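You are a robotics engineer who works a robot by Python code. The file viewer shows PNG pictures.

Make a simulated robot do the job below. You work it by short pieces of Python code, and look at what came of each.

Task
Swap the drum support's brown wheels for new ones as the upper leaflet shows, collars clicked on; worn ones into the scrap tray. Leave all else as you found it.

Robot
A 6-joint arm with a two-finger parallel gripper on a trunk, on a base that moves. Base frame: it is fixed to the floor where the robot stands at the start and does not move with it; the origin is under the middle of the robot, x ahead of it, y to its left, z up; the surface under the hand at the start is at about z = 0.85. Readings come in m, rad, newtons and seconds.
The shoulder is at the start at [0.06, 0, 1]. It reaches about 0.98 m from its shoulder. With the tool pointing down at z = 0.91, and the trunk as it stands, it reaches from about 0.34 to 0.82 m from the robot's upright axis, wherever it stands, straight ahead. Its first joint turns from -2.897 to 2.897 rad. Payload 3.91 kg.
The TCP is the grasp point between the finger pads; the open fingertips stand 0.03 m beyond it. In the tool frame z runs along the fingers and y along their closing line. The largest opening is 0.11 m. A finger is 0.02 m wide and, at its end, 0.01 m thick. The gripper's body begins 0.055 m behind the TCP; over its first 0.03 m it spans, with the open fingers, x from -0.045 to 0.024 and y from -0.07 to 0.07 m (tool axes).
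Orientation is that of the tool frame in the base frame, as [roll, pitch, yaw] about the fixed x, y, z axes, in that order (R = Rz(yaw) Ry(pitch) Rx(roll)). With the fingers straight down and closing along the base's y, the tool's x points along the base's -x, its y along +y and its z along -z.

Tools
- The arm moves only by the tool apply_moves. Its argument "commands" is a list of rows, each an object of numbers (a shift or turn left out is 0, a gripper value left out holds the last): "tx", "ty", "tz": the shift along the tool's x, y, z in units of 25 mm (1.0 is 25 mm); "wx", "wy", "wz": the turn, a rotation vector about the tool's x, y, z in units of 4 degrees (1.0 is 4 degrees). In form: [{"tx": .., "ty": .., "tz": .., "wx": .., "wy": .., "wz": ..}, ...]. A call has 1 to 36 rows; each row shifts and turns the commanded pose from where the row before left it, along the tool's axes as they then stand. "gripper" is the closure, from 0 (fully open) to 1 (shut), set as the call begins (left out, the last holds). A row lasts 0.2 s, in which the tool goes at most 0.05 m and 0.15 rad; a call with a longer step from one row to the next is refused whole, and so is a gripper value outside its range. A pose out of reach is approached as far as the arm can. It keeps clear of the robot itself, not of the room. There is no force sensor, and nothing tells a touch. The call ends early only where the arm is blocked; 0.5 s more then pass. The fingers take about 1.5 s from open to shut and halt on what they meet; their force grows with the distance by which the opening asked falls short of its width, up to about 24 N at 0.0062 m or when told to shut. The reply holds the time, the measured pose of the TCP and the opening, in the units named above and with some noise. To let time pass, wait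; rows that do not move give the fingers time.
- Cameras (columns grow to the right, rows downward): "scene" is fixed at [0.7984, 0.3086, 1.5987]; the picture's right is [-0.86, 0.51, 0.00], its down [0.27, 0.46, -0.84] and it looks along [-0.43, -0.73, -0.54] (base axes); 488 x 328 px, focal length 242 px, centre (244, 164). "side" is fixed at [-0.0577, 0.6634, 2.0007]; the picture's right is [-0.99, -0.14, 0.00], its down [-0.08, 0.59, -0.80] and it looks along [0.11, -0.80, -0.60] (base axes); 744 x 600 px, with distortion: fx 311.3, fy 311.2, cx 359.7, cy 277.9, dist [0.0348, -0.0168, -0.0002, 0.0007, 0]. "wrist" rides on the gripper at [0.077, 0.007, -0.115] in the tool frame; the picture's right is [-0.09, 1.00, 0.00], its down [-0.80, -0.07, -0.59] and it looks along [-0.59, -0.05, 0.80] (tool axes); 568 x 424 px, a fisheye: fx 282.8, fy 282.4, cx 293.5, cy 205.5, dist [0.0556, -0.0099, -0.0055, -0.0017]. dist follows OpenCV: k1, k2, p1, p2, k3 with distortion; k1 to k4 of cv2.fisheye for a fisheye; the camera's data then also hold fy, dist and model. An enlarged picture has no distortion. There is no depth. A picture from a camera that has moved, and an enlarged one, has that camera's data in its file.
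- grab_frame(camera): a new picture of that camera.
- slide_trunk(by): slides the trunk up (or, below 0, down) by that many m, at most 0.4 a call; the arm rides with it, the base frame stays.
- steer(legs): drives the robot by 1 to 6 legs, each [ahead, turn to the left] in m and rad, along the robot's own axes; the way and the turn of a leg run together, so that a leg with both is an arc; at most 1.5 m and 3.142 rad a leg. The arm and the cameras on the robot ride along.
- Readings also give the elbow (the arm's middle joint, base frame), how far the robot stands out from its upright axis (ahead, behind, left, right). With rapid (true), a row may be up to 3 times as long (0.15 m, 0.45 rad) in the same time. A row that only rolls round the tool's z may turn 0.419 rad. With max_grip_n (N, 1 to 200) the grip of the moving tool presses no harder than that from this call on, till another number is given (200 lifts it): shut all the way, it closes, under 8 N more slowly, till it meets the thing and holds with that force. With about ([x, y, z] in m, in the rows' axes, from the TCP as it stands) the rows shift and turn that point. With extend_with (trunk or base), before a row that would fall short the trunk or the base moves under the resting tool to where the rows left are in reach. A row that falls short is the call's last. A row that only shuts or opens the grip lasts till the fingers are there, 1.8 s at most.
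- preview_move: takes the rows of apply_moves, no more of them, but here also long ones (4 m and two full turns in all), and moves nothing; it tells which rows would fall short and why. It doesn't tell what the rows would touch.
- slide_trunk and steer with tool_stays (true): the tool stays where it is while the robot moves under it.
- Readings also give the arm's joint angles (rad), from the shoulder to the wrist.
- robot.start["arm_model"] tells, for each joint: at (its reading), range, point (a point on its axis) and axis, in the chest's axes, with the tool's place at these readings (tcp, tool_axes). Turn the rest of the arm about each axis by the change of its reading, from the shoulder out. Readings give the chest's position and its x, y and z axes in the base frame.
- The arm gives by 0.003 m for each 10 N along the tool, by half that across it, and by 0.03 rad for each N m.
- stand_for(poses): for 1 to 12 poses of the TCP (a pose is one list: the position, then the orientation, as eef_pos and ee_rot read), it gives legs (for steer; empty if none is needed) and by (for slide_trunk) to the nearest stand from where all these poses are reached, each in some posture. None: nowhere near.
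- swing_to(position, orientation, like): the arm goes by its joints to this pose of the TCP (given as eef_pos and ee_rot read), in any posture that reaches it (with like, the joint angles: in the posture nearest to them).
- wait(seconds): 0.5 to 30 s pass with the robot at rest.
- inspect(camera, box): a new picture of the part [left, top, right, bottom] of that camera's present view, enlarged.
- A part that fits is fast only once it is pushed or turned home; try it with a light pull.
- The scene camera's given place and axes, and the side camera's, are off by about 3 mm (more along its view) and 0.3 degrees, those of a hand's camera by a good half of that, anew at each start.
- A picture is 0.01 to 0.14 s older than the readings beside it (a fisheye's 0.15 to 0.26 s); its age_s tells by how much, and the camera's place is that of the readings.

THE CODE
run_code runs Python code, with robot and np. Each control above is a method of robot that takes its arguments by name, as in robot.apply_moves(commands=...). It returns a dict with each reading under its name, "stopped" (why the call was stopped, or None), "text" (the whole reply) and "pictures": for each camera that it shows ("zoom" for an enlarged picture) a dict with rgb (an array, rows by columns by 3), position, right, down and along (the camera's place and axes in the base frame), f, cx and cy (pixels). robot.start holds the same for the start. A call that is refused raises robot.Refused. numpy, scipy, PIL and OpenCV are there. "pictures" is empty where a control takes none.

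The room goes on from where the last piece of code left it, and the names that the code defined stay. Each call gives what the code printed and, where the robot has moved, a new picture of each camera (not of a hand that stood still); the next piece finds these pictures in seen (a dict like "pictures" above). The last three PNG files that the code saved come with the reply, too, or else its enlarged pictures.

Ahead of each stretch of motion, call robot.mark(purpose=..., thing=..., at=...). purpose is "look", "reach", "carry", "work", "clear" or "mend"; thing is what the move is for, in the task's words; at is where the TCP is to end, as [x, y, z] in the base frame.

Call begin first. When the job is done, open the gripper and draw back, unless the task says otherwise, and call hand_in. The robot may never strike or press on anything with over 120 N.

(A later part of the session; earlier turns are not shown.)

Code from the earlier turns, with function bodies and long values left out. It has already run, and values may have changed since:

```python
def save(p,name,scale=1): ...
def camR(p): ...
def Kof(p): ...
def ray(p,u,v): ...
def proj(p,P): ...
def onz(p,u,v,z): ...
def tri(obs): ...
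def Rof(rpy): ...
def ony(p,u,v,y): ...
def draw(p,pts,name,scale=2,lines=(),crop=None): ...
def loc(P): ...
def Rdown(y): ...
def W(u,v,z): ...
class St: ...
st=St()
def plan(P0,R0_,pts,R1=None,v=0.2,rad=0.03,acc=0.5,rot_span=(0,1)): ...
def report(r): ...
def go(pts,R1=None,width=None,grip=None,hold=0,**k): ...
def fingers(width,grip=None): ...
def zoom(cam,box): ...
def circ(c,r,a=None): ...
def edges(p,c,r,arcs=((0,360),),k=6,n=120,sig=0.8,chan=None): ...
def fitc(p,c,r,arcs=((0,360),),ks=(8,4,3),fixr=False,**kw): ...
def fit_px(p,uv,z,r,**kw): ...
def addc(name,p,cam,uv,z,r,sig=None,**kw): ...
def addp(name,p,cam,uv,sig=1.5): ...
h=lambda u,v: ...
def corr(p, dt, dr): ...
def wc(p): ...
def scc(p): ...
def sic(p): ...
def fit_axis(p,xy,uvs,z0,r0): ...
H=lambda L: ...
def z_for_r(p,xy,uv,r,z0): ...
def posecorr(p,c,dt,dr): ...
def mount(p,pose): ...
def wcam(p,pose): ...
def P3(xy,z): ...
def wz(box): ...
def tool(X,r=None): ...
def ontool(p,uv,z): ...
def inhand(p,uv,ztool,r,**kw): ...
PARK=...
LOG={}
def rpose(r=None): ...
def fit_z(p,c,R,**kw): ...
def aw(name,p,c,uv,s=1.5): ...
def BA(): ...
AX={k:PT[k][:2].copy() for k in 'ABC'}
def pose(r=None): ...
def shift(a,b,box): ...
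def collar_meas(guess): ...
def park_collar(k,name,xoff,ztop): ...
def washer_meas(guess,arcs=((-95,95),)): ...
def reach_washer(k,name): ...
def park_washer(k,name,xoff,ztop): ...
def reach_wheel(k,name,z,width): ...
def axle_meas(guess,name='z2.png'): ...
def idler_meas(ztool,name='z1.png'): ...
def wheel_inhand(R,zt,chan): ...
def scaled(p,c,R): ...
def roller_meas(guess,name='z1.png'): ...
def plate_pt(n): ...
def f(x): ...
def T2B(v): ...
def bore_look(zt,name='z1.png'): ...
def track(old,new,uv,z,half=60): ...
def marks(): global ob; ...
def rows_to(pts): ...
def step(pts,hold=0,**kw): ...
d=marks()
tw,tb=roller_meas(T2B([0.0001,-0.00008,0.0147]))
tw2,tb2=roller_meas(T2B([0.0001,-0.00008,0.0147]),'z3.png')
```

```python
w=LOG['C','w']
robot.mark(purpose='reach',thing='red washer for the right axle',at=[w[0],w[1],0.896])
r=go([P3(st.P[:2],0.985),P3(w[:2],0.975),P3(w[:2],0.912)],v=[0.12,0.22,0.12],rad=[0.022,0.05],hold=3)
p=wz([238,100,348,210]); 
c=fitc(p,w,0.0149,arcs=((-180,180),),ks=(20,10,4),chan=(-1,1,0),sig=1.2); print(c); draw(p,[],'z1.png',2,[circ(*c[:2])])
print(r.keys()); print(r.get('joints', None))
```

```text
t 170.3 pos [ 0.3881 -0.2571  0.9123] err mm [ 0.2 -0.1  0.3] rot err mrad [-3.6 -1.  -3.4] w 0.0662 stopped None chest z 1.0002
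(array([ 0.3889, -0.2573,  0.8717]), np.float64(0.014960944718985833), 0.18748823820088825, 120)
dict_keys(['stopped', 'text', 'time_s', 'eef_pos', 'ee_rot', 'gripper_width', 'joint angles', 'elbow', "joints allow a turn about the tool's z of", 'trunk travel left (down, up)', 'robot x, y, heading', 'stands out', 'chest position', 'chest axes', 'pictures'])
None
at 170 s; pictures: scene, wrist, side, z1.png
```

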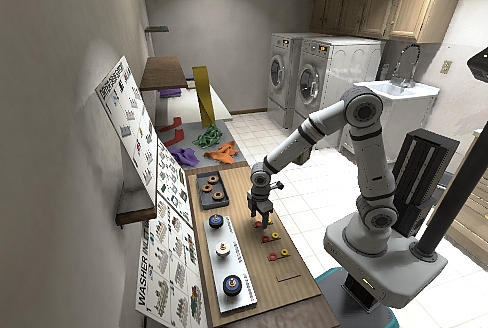

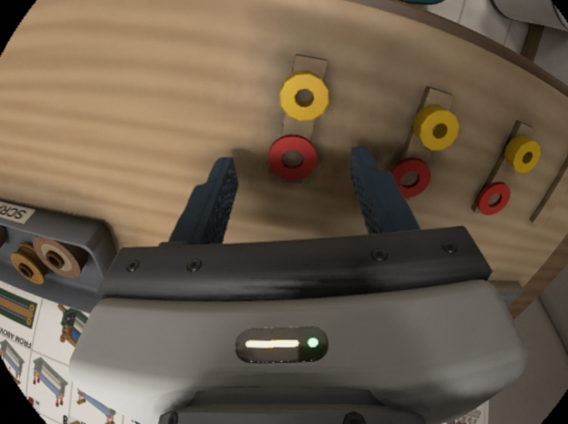

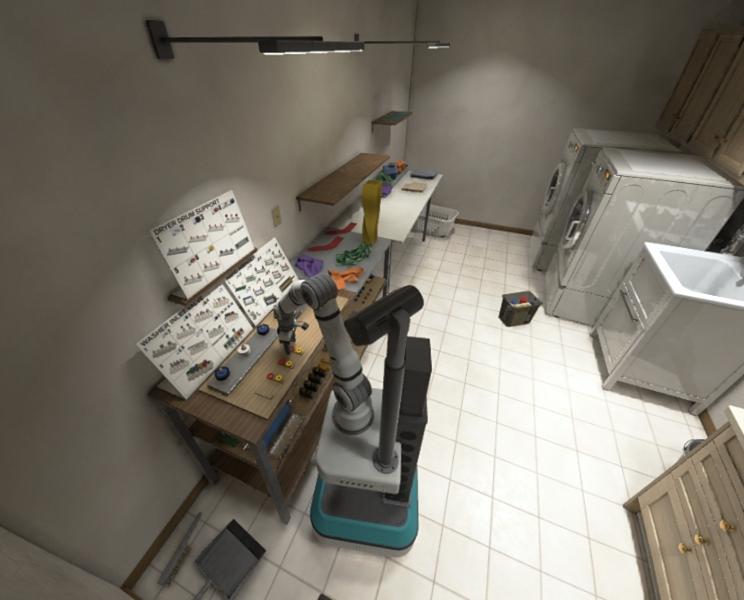

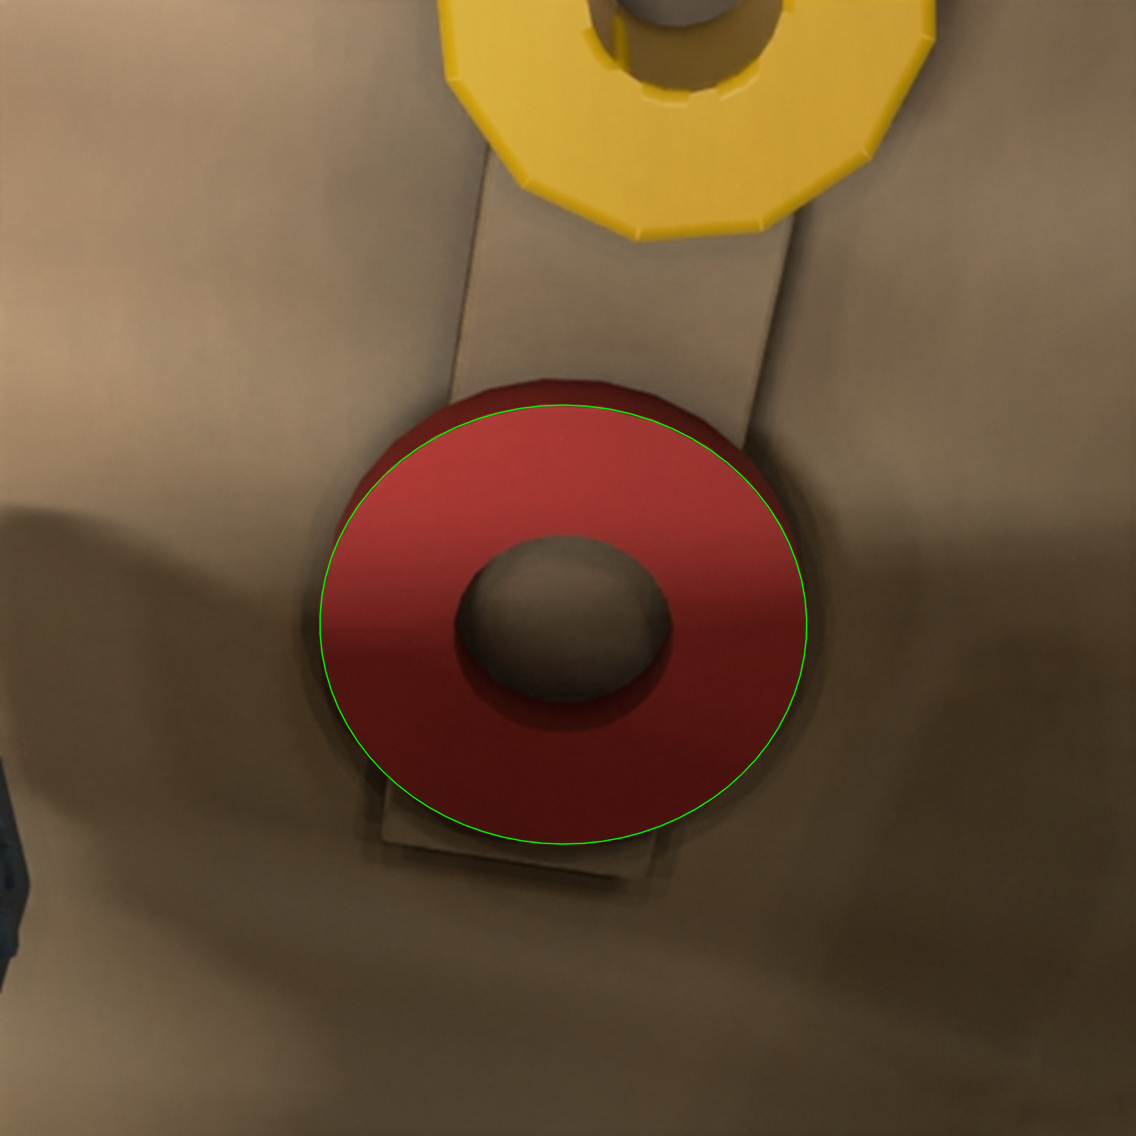

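```python
X=scaled(p,c,0.014925); print(X)
go([P3([0.3887,-0.2573],0.896)],width=0.040,v=0.06)
r=fingers(0.0)
pw,cw=washer_meas(P3([0.3887,-0.2573],0.8717)); print(np.round(tool(scaled(pw,cw,0.014925))*1e3,2)); print(r['joint angles'])
```

```text
[ 0.3887 -0.2573  0.8721]
t 171.1 pos [ 0.389  -0.2579  0.8961] err mm [ 0.3 -0.6  0.1] rot err mrad [-1.6 -0.  -3.4] w 0.0401 stopped None chest z 1.0002
t 171.9 pos [ 0.3898 -0.2578  0.8977] err mm [ 1.1 -0.5  1.7] rot err mrad [-3.6 -0.  -3.4] w 0.0281 stopped None chest z 1.0002
washer [ 0.3879 -0.2573  0.8717] r 14.884 0.32 104 tool [ 0.82 -0.01 24.3 ]
[ 0.61 -0.03 24.68]
[0.663, 0.314, 0.0, 2.159, -0.003, 0.667, -0.667]
at 172 s; pictures: scene, wrist, side, z1.png
```

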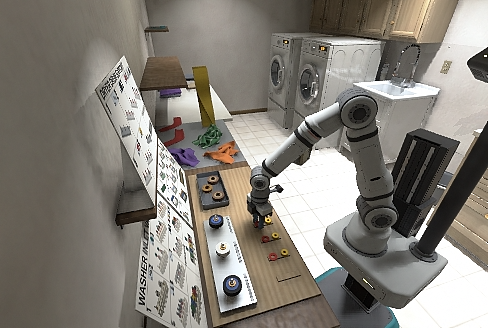

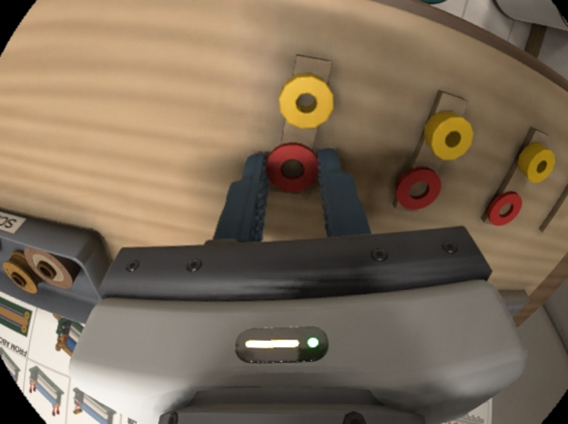

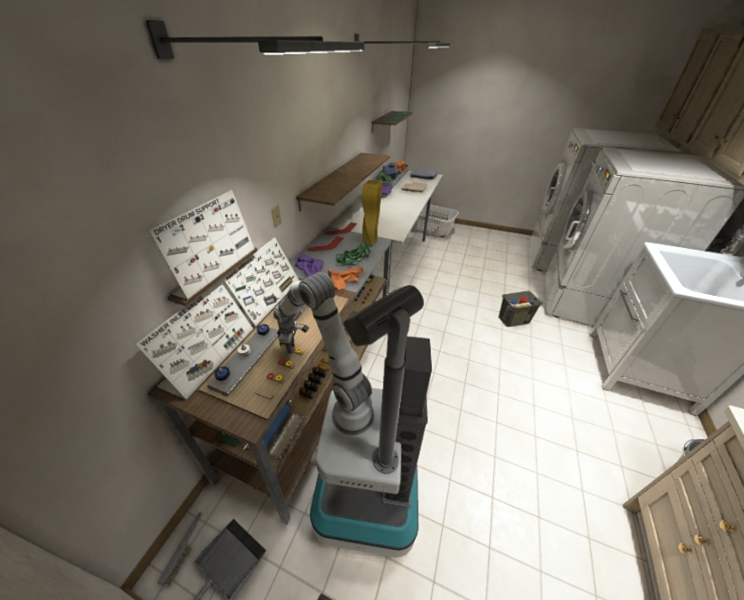

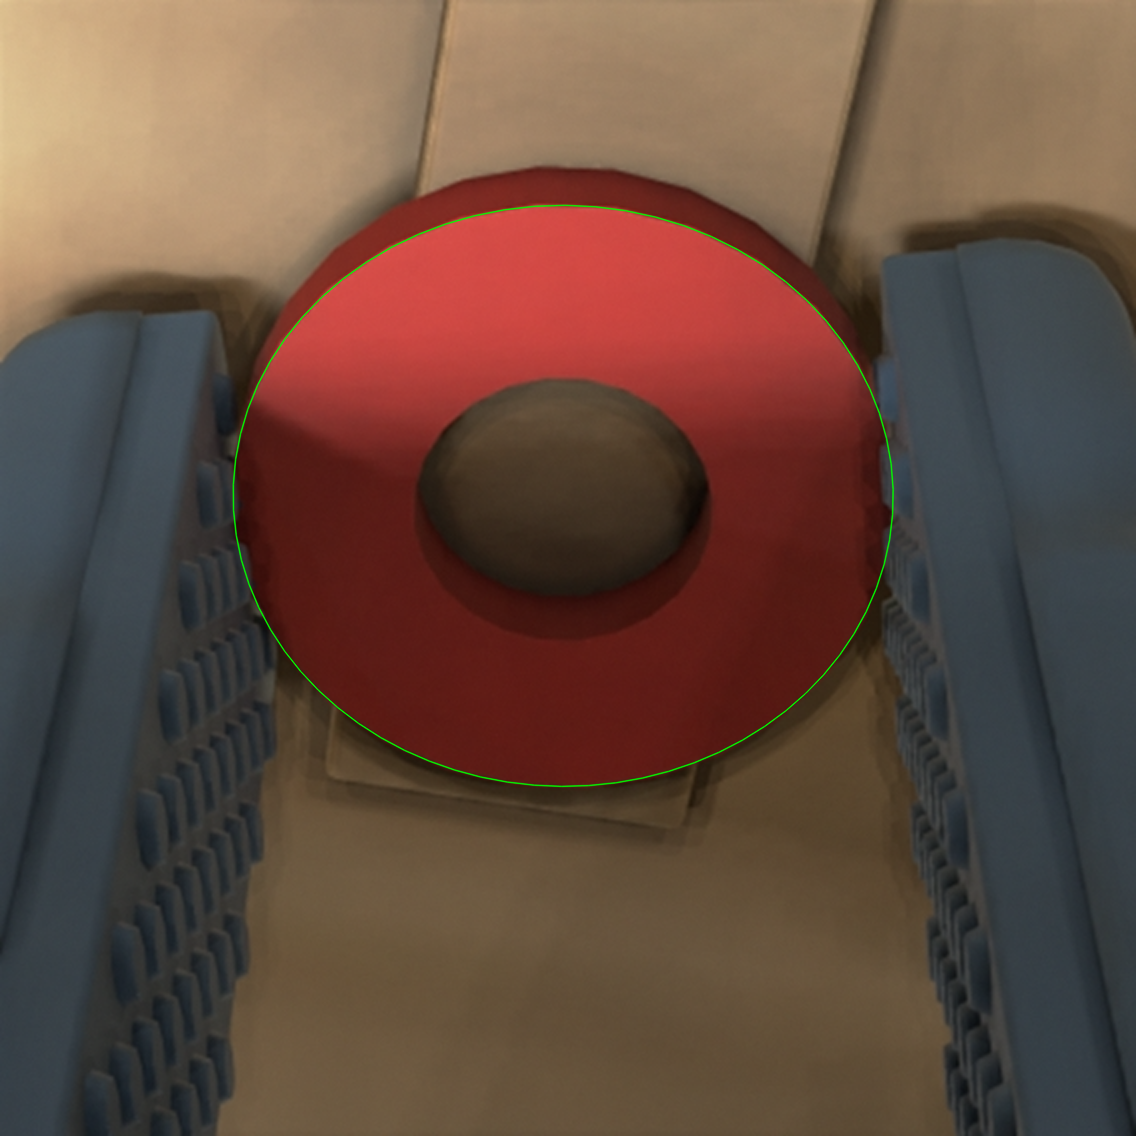

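```python
xy=np.array([0.5441+0.0007,-0.3233])
robot.mark(purpose='carry',thing='red washer onto the right axle',at=[xy[0],xy[1],0.9515])
r=go([P3(st.P[:2],0.975),P3(xy,0.992),P3(xy,0.974),P3(xy,0.9587)],v=[0.15,0.22,0.1,0.04],rad=[0.05,0.016,0.001],hold=3)
G=wz([225,95,361,231]); GA=wz([258,135,328,205]); save(G,'z2.png',2); save(GA,'z1.png',2); print(r['joint angles'])
```

```text
t 174.8 pos [ 0.5457 -0.3245  0.959 ] err mm [ 0.9 -1.2  0.3] rot err mrad [-3.6 -0.  -3.4] w 0.0281 stopped None chest z 1.0002
[0.588, 0.562, 0.0, 1.538, -0.002, 1.04, -0.593]
at 175 s; pictures: scene, wrist, side, z2.png, z1.png
```

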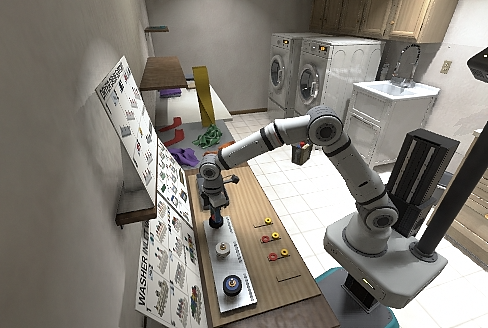

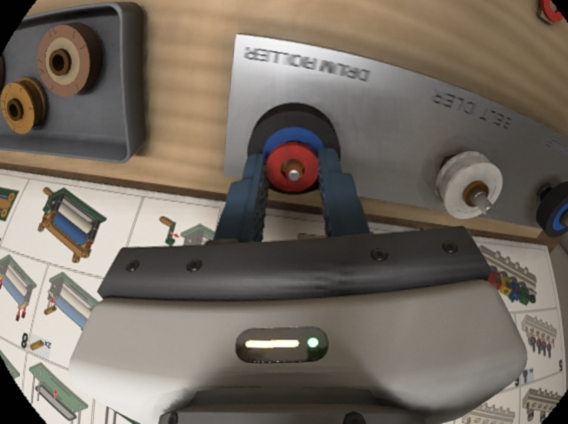

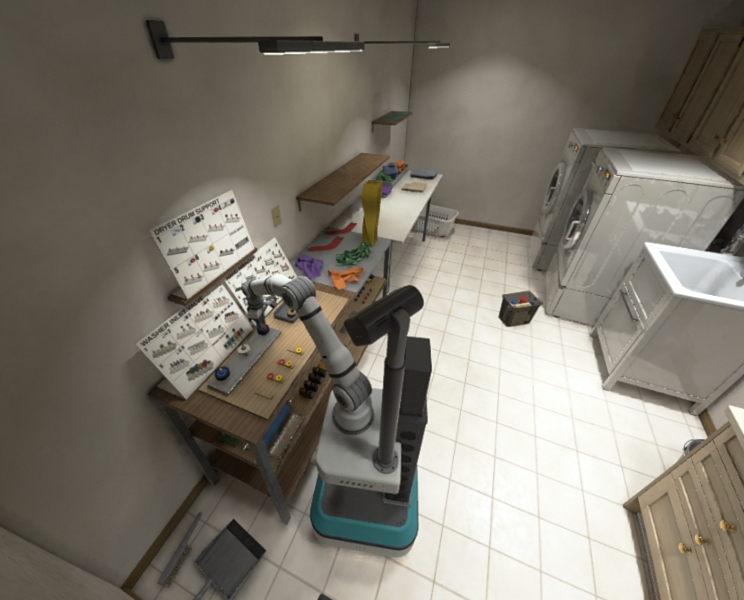

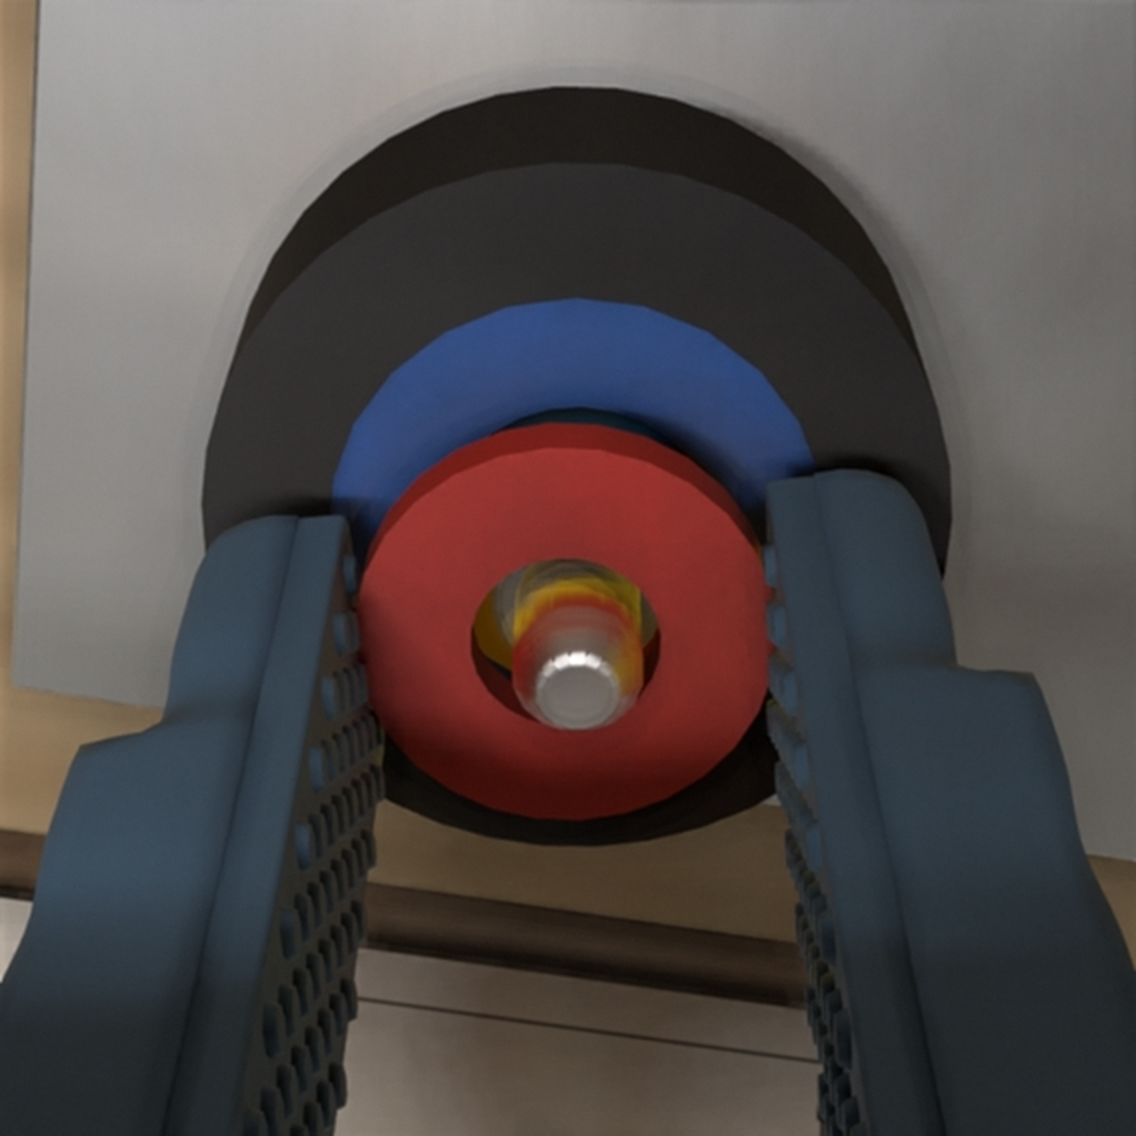

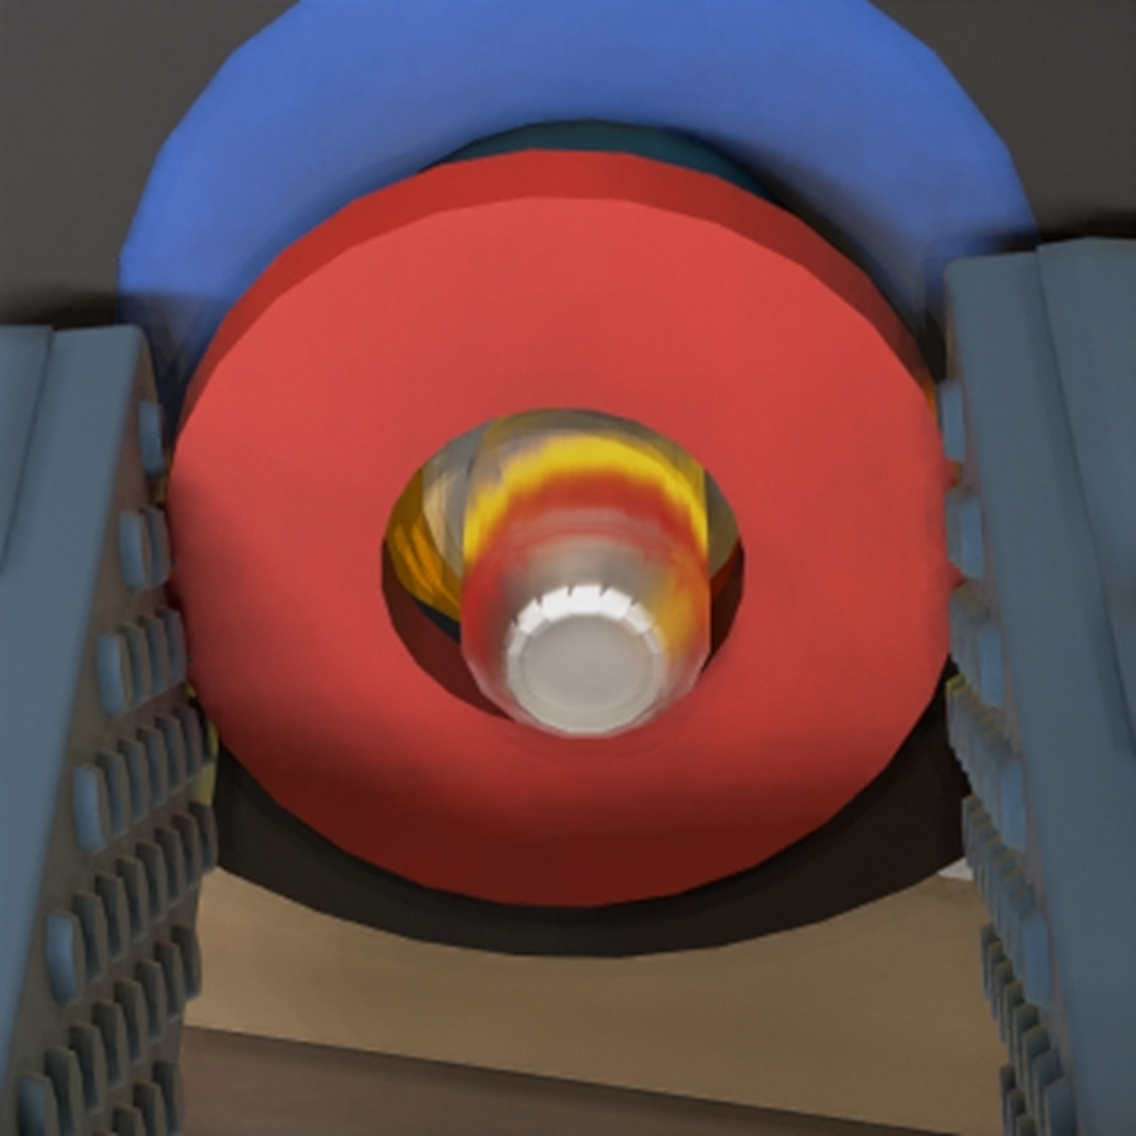

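```python
def wash_rel(axy,black=True,H=0.0225,wg=(0.0007,0,0.0245),show=True):
    G=wz([225,95,361,231]); GA=wz([258,135,328,205])
    cw=fitc(GA,T2B(wg),0.0149,arcs=((-55,55),(125,235)),ks=(20,8,4),chan=(-1,0,0),sig=1.2)
    cb=fitc(GA,cw[0],0.0067,arcs=((60,300),),ks=(8,4,3),chan=(1,-1,0),sig=1.2)
    Xw=scaled(GA,cw,0.014925); L=[circ(*cw[:2]),circ(*cb[:2])]
    Xb=onz(GA,*proj(GA,cb[0])[:2],Xw[2]) if False else cb[0]
    zt=0.9409
    if black:
        cr=fitc(G,P3(axy,0.9183),0.0286,arcs=((-15,15),(85,275)),ks=(12,6,3)); Xr=scaled(G,cr,0.02859); zt=Xr[2]+H
        print('wheel',np.round(tool(Xr)*1e3,2),np.round(cr[2:],2),'z',round(Xr[2],5))
        if show: draw(G,[],'z2.png',2,[circ(*cr[:2])])
    ct=fitc(GA,P3(axy,zt),0.0028,ks=(16,8,4,3)); L.append(circ(*ct[:2]))
    print('washer',np.round(tool(Xw)*1e3,2),np.round(cw[2:],2),'bore',np.round(tool(cb[0])*1e3,2),round(cb[1]*1e3,2),'tip',np.round(tool(ct[0])*1e3,2),round(ct[1]*1e3,2),np.round(ct[2],2))
    d=ct[0]-Xw; print('axle minus washer (base) mm',np.round(d*1e3,2))
    draw(GA,[],'z1.png',2,L); return d
d=wash_rel(AX['C']+[0,0.0007])
d2=marks()
```

```text
wheel [ 0.7   0.79 40.81] [ 0.21 69.  ] z 0.91789
washer [ 0.61 -0.   24.68] [ 0.3 70. ] bore [ 0.7 -0.  24.5] 6.74 tip [ 0.51  0.82 18.31] 3.0 0.57
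axle minus washer (base) mm [0.09 0.82 6.37]
axle minus command, mm [-0.96  0.87  0.72] [ 0.   0.   0.  -0.1 -0.   0.1]
at 175 s; pictures: z2.png, z1.png
```

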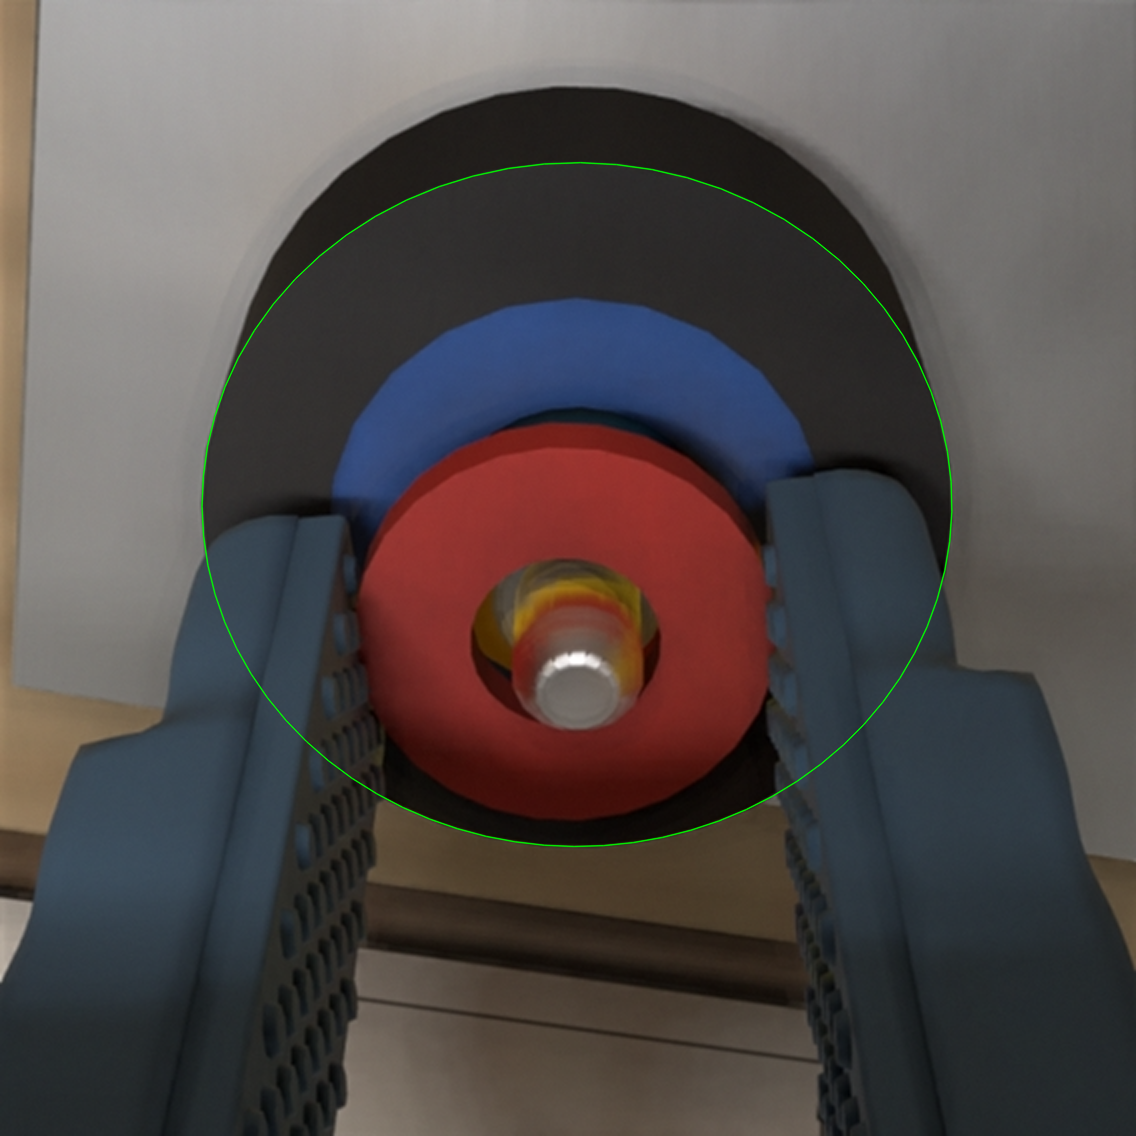

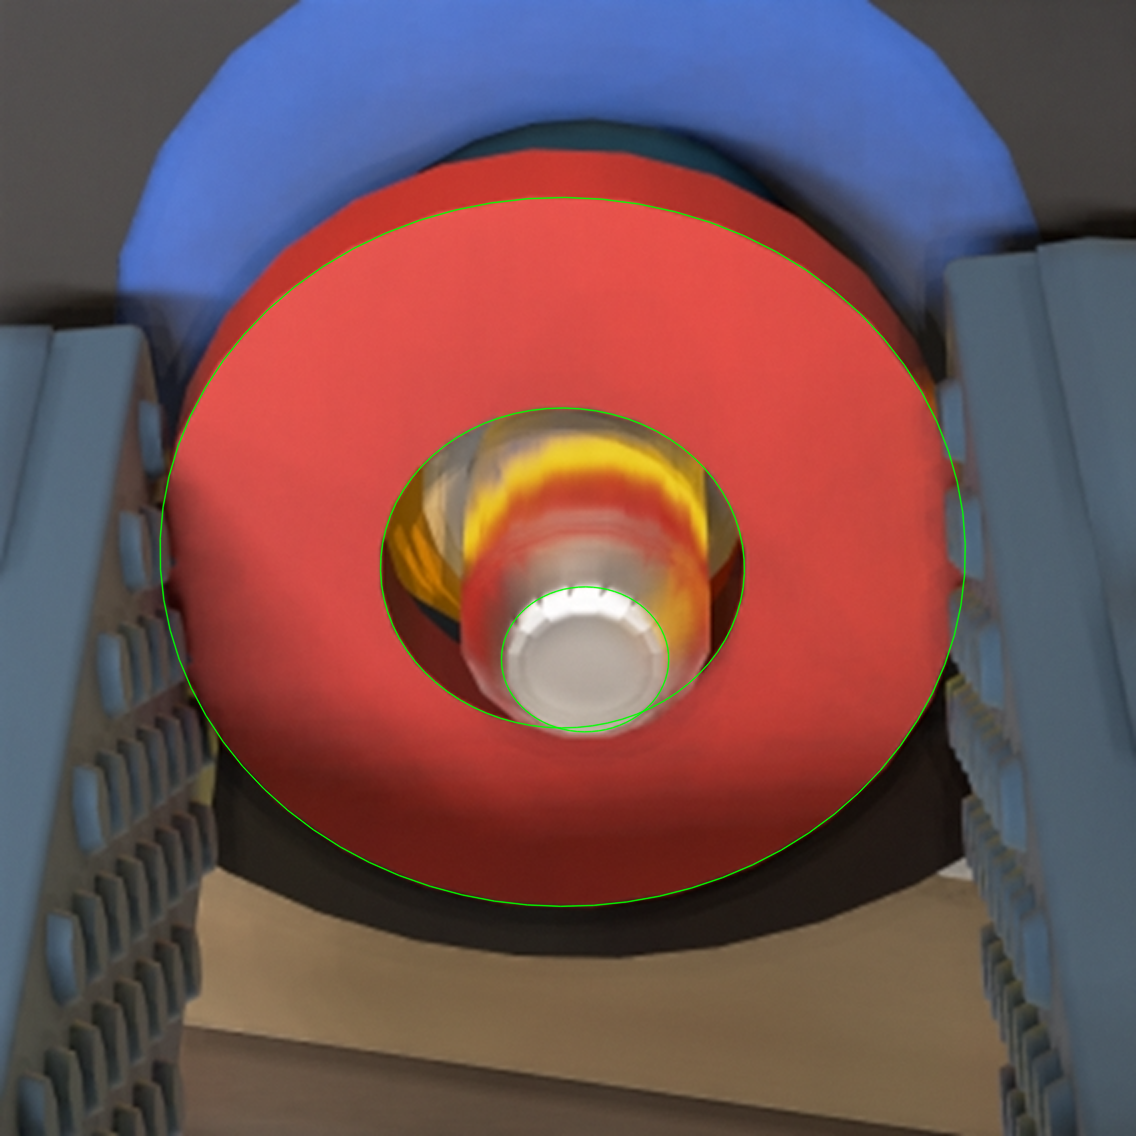

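```python
x0,y0=st.P[:2]
r=step([(x0,y0+0.0001,0.9570),(x0,y0+0.0003,0.9556),(x0,y0+0.0006,0.9551),(x0,y0+0.0009,0.9547)],hold=3)
print(r['joint angles'])
d=wash_rel(AX['C'],show=False)
```

```text
t 176.3 pos [ 0.5468 -0.3232  0.9549] err mm [ 2.  -0.8  0.2] rot err mrad [-3.6 -0.  -3.4] w 0.0281 stopped None chest z 1.0002
[0.586, 0.565, 0.0, 1.545, -0.002, 1.03, -0.592]
wheel [ 0.66 -0.6  37.3 ] [ 0.2 67. ] z 0.9174
washer [ 0.61 -0.01 24.68] [ 0.28 71.  ] bore [ 0.72 -0.   24.5 ] 6.74 tip [ 0.35 -0.7  14.8 ] 3.14 0.7
axle minus washer (base) mm [ 0.27 -0.69  9.87]
at 176 s; pictures: scene, wrist, side, z1.png
```

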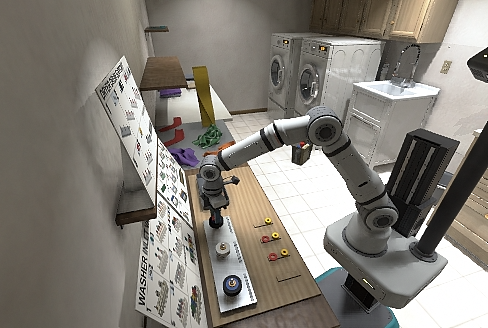

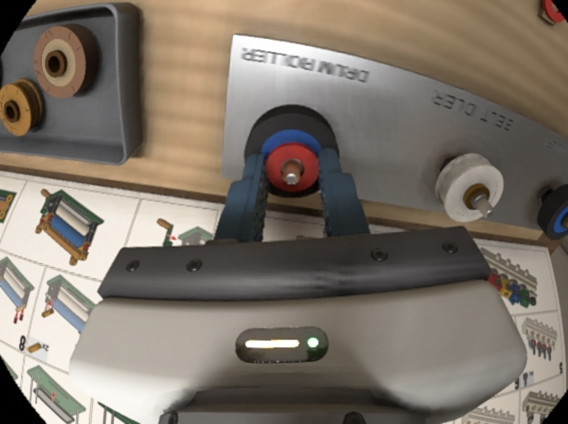

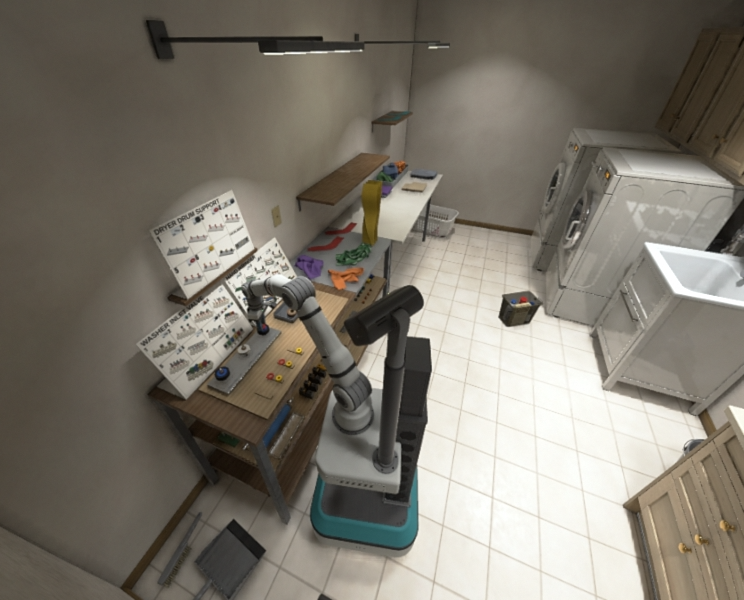

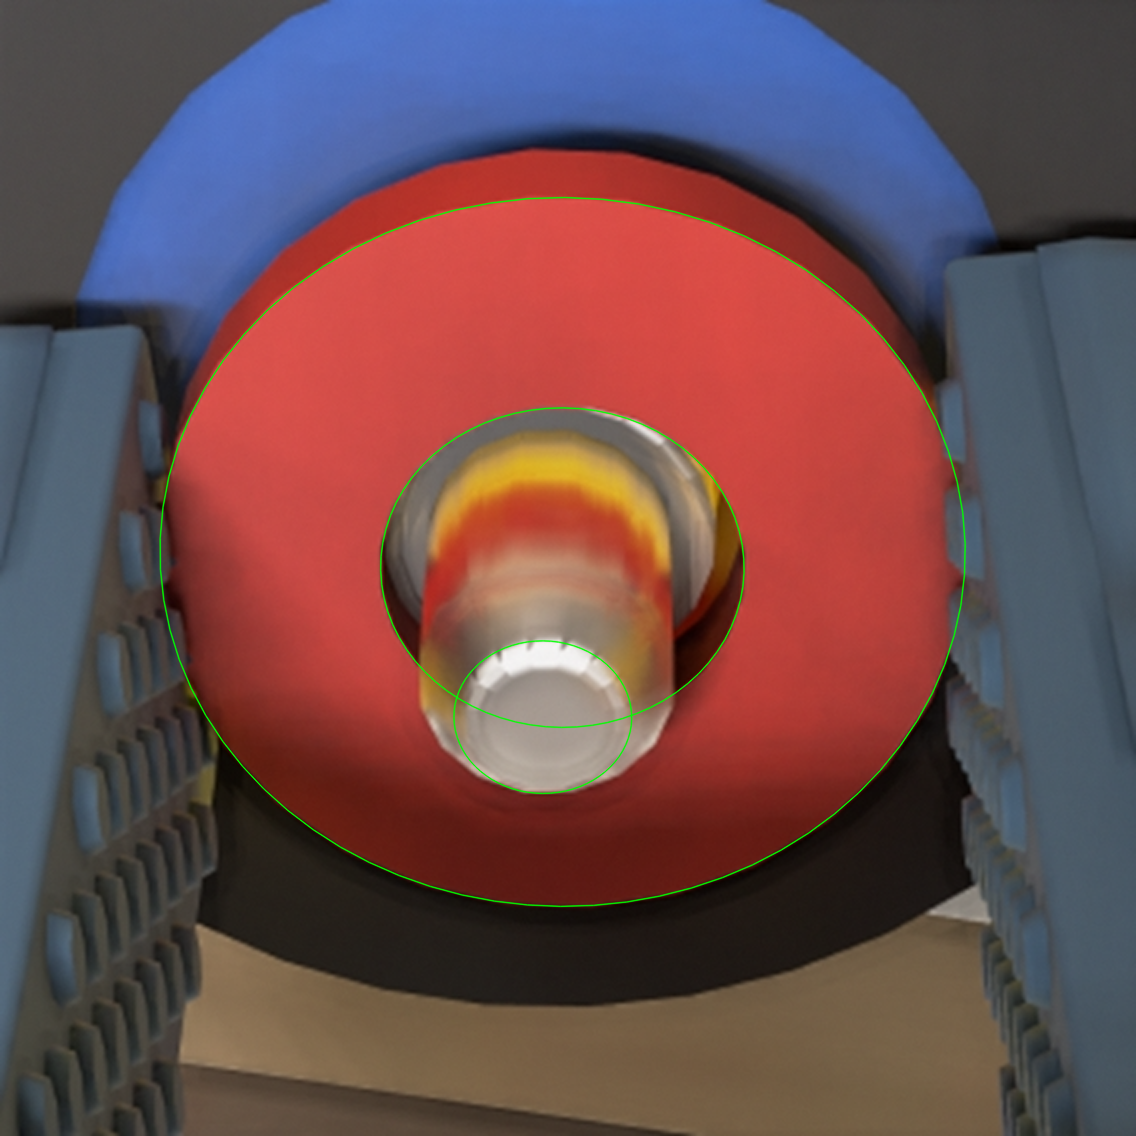

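```python
r=step([(x0-0.0001,y0+0.0007,0.9525),(x0-0.0002,y0+0.0005,0.9502)],hold=3)
d=wash_rel(AX['C'],show=False)
```

```text
t 177.4 pos [ 0.5464 -0.3233  0.951 ] err mm [ 1.8 -0.5  0.8] rot err mrad [-3.6 -0.  -3.4] w 0.0281 stopped None chest z 1.0003
wheel [ 0.31 -0.54 33.71] [ 0.23 67.  ] z 0.91649
washer [ 0.61 -0.01 24.68] [ 0.29 71.  ] bore [ 0.72 -0.02 24.5 ] 6.74 tip [ 0.01 -0.67 11.21] 3.14 0.81
axle minus washer (base) mm [ 0.6  -0.65 13.47]
at 177 s; pictures: scene, wrist, side, z1.png
```

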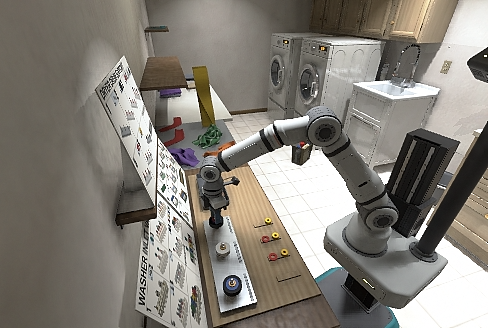

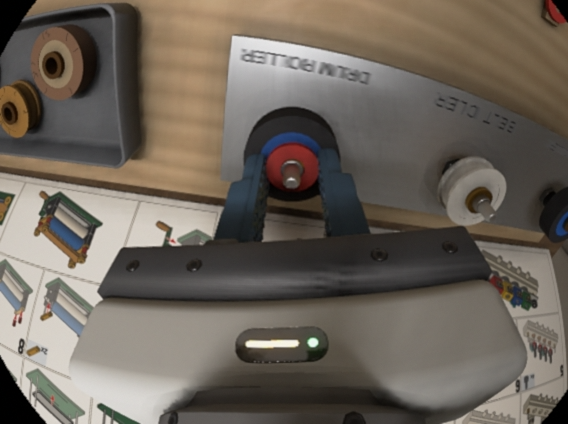

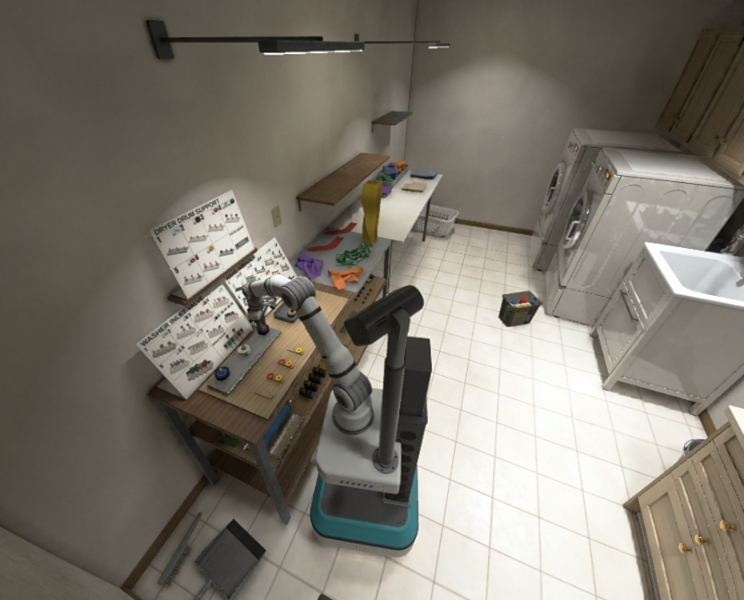

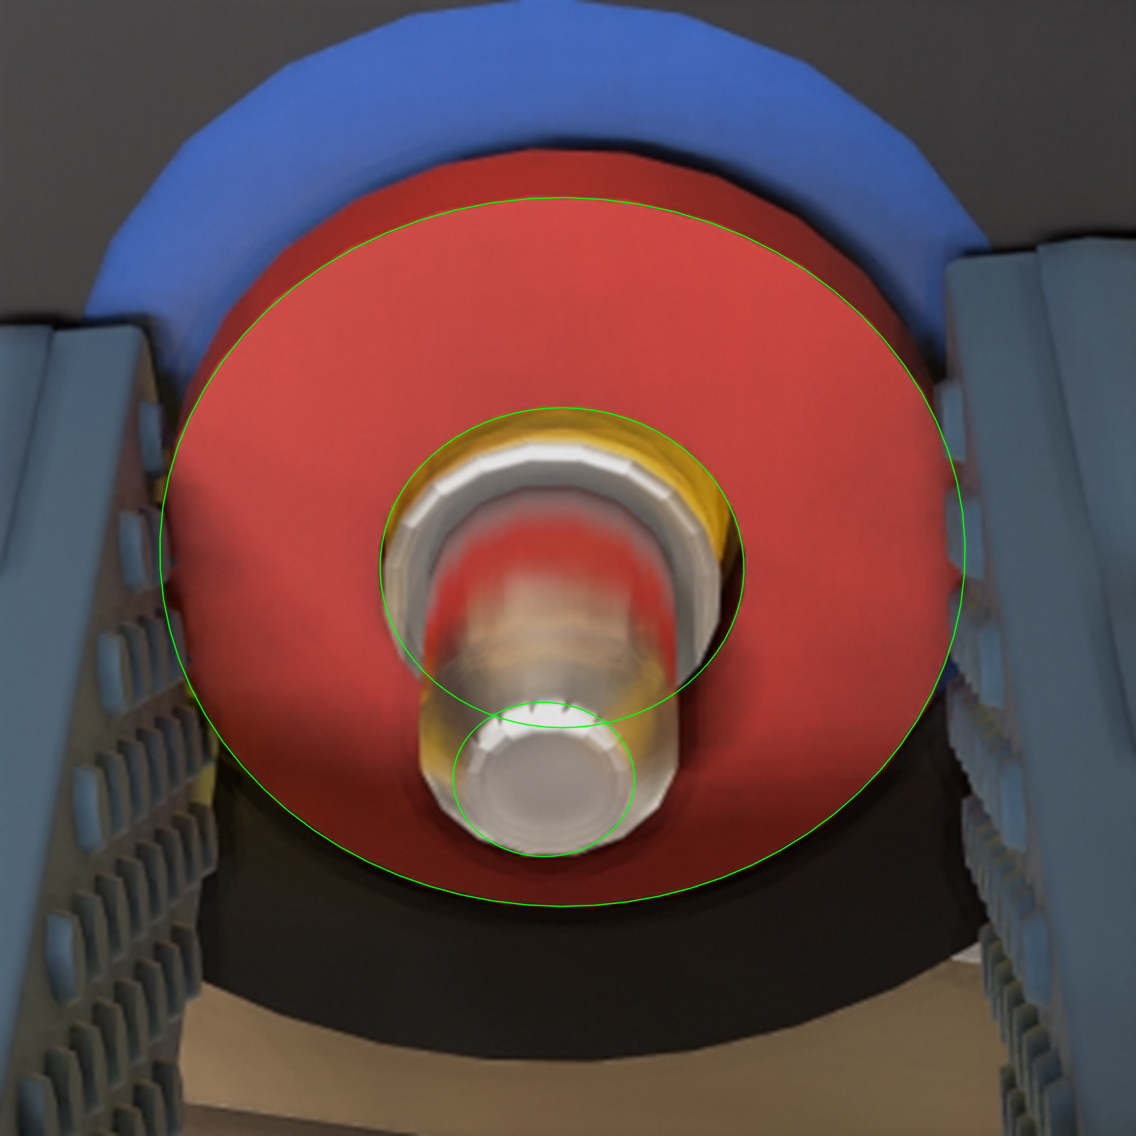

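```python
robot.mark(purpose='clear',thing='red washer on the right axle',at=[st.P[0],st.P[1],0.98])
fingers(0.041)
d=wash_rel(AX['C'],show=False,wg=(0.0007,0,0.025))
import shutil; shutil.copy('z1.png','z3.png')
w=LOG['B','w']+[0.0003,0,0]
robot.mark(purpose='reach',thing='red washer for the middle axle',at=[w[0],w[1],0.8963])
r=go([P3(st.P[:2],0.99),P3(w[:2],0.97),P3(w[:2],0.915),P3(w[:2],0.8963)],v=[0.12,0.22,0.12,0.06],rad=[0.018,0.05,0.001],hold=2)
pw,cw=washer_meas(w,arcs=((0,360),)); print(np.round(tool(scaled(pw,cw,0.014925))*1e3,2))
```

```text
t 178.2 pos [ 0.5452 -0.3227  0.9498] err mm [ 0.6  0.1 -0.4] rot err mrad [-3.6 -0.  -3.4] w 0.0411 stopped None chest z 1.0002
wheel [ 0.43 -0.62 32.13] [ 0.19 60.  ] z 0.91807
washer [ 5.56  0.49 16.01] [ 1.04 60.  ] bore [-0.33 -0.21 25.  ] 6.84 tip [ 0.2  -0.71  9.63] 3.09 0.8
axle minus washer (base) mm [ 5.37 -1.16  6.38]
t 181.1 pos [ 0.4088 -0.1792  0.8969] err mm [0.4 0.4 0.6] rot err mrad [-3.6 -0.  -3.4] w 0.0411 stopped None chest z 1.0003
washer [ 0.4085 -0.1802  0.8717] r 14.923 0.27 120 tool [-0.12 -0.57 24.6 ]
[-0.13 -0.57 24.62]
at 181 s; pictures: scene, wrist, side, z3.png, z1.png
```

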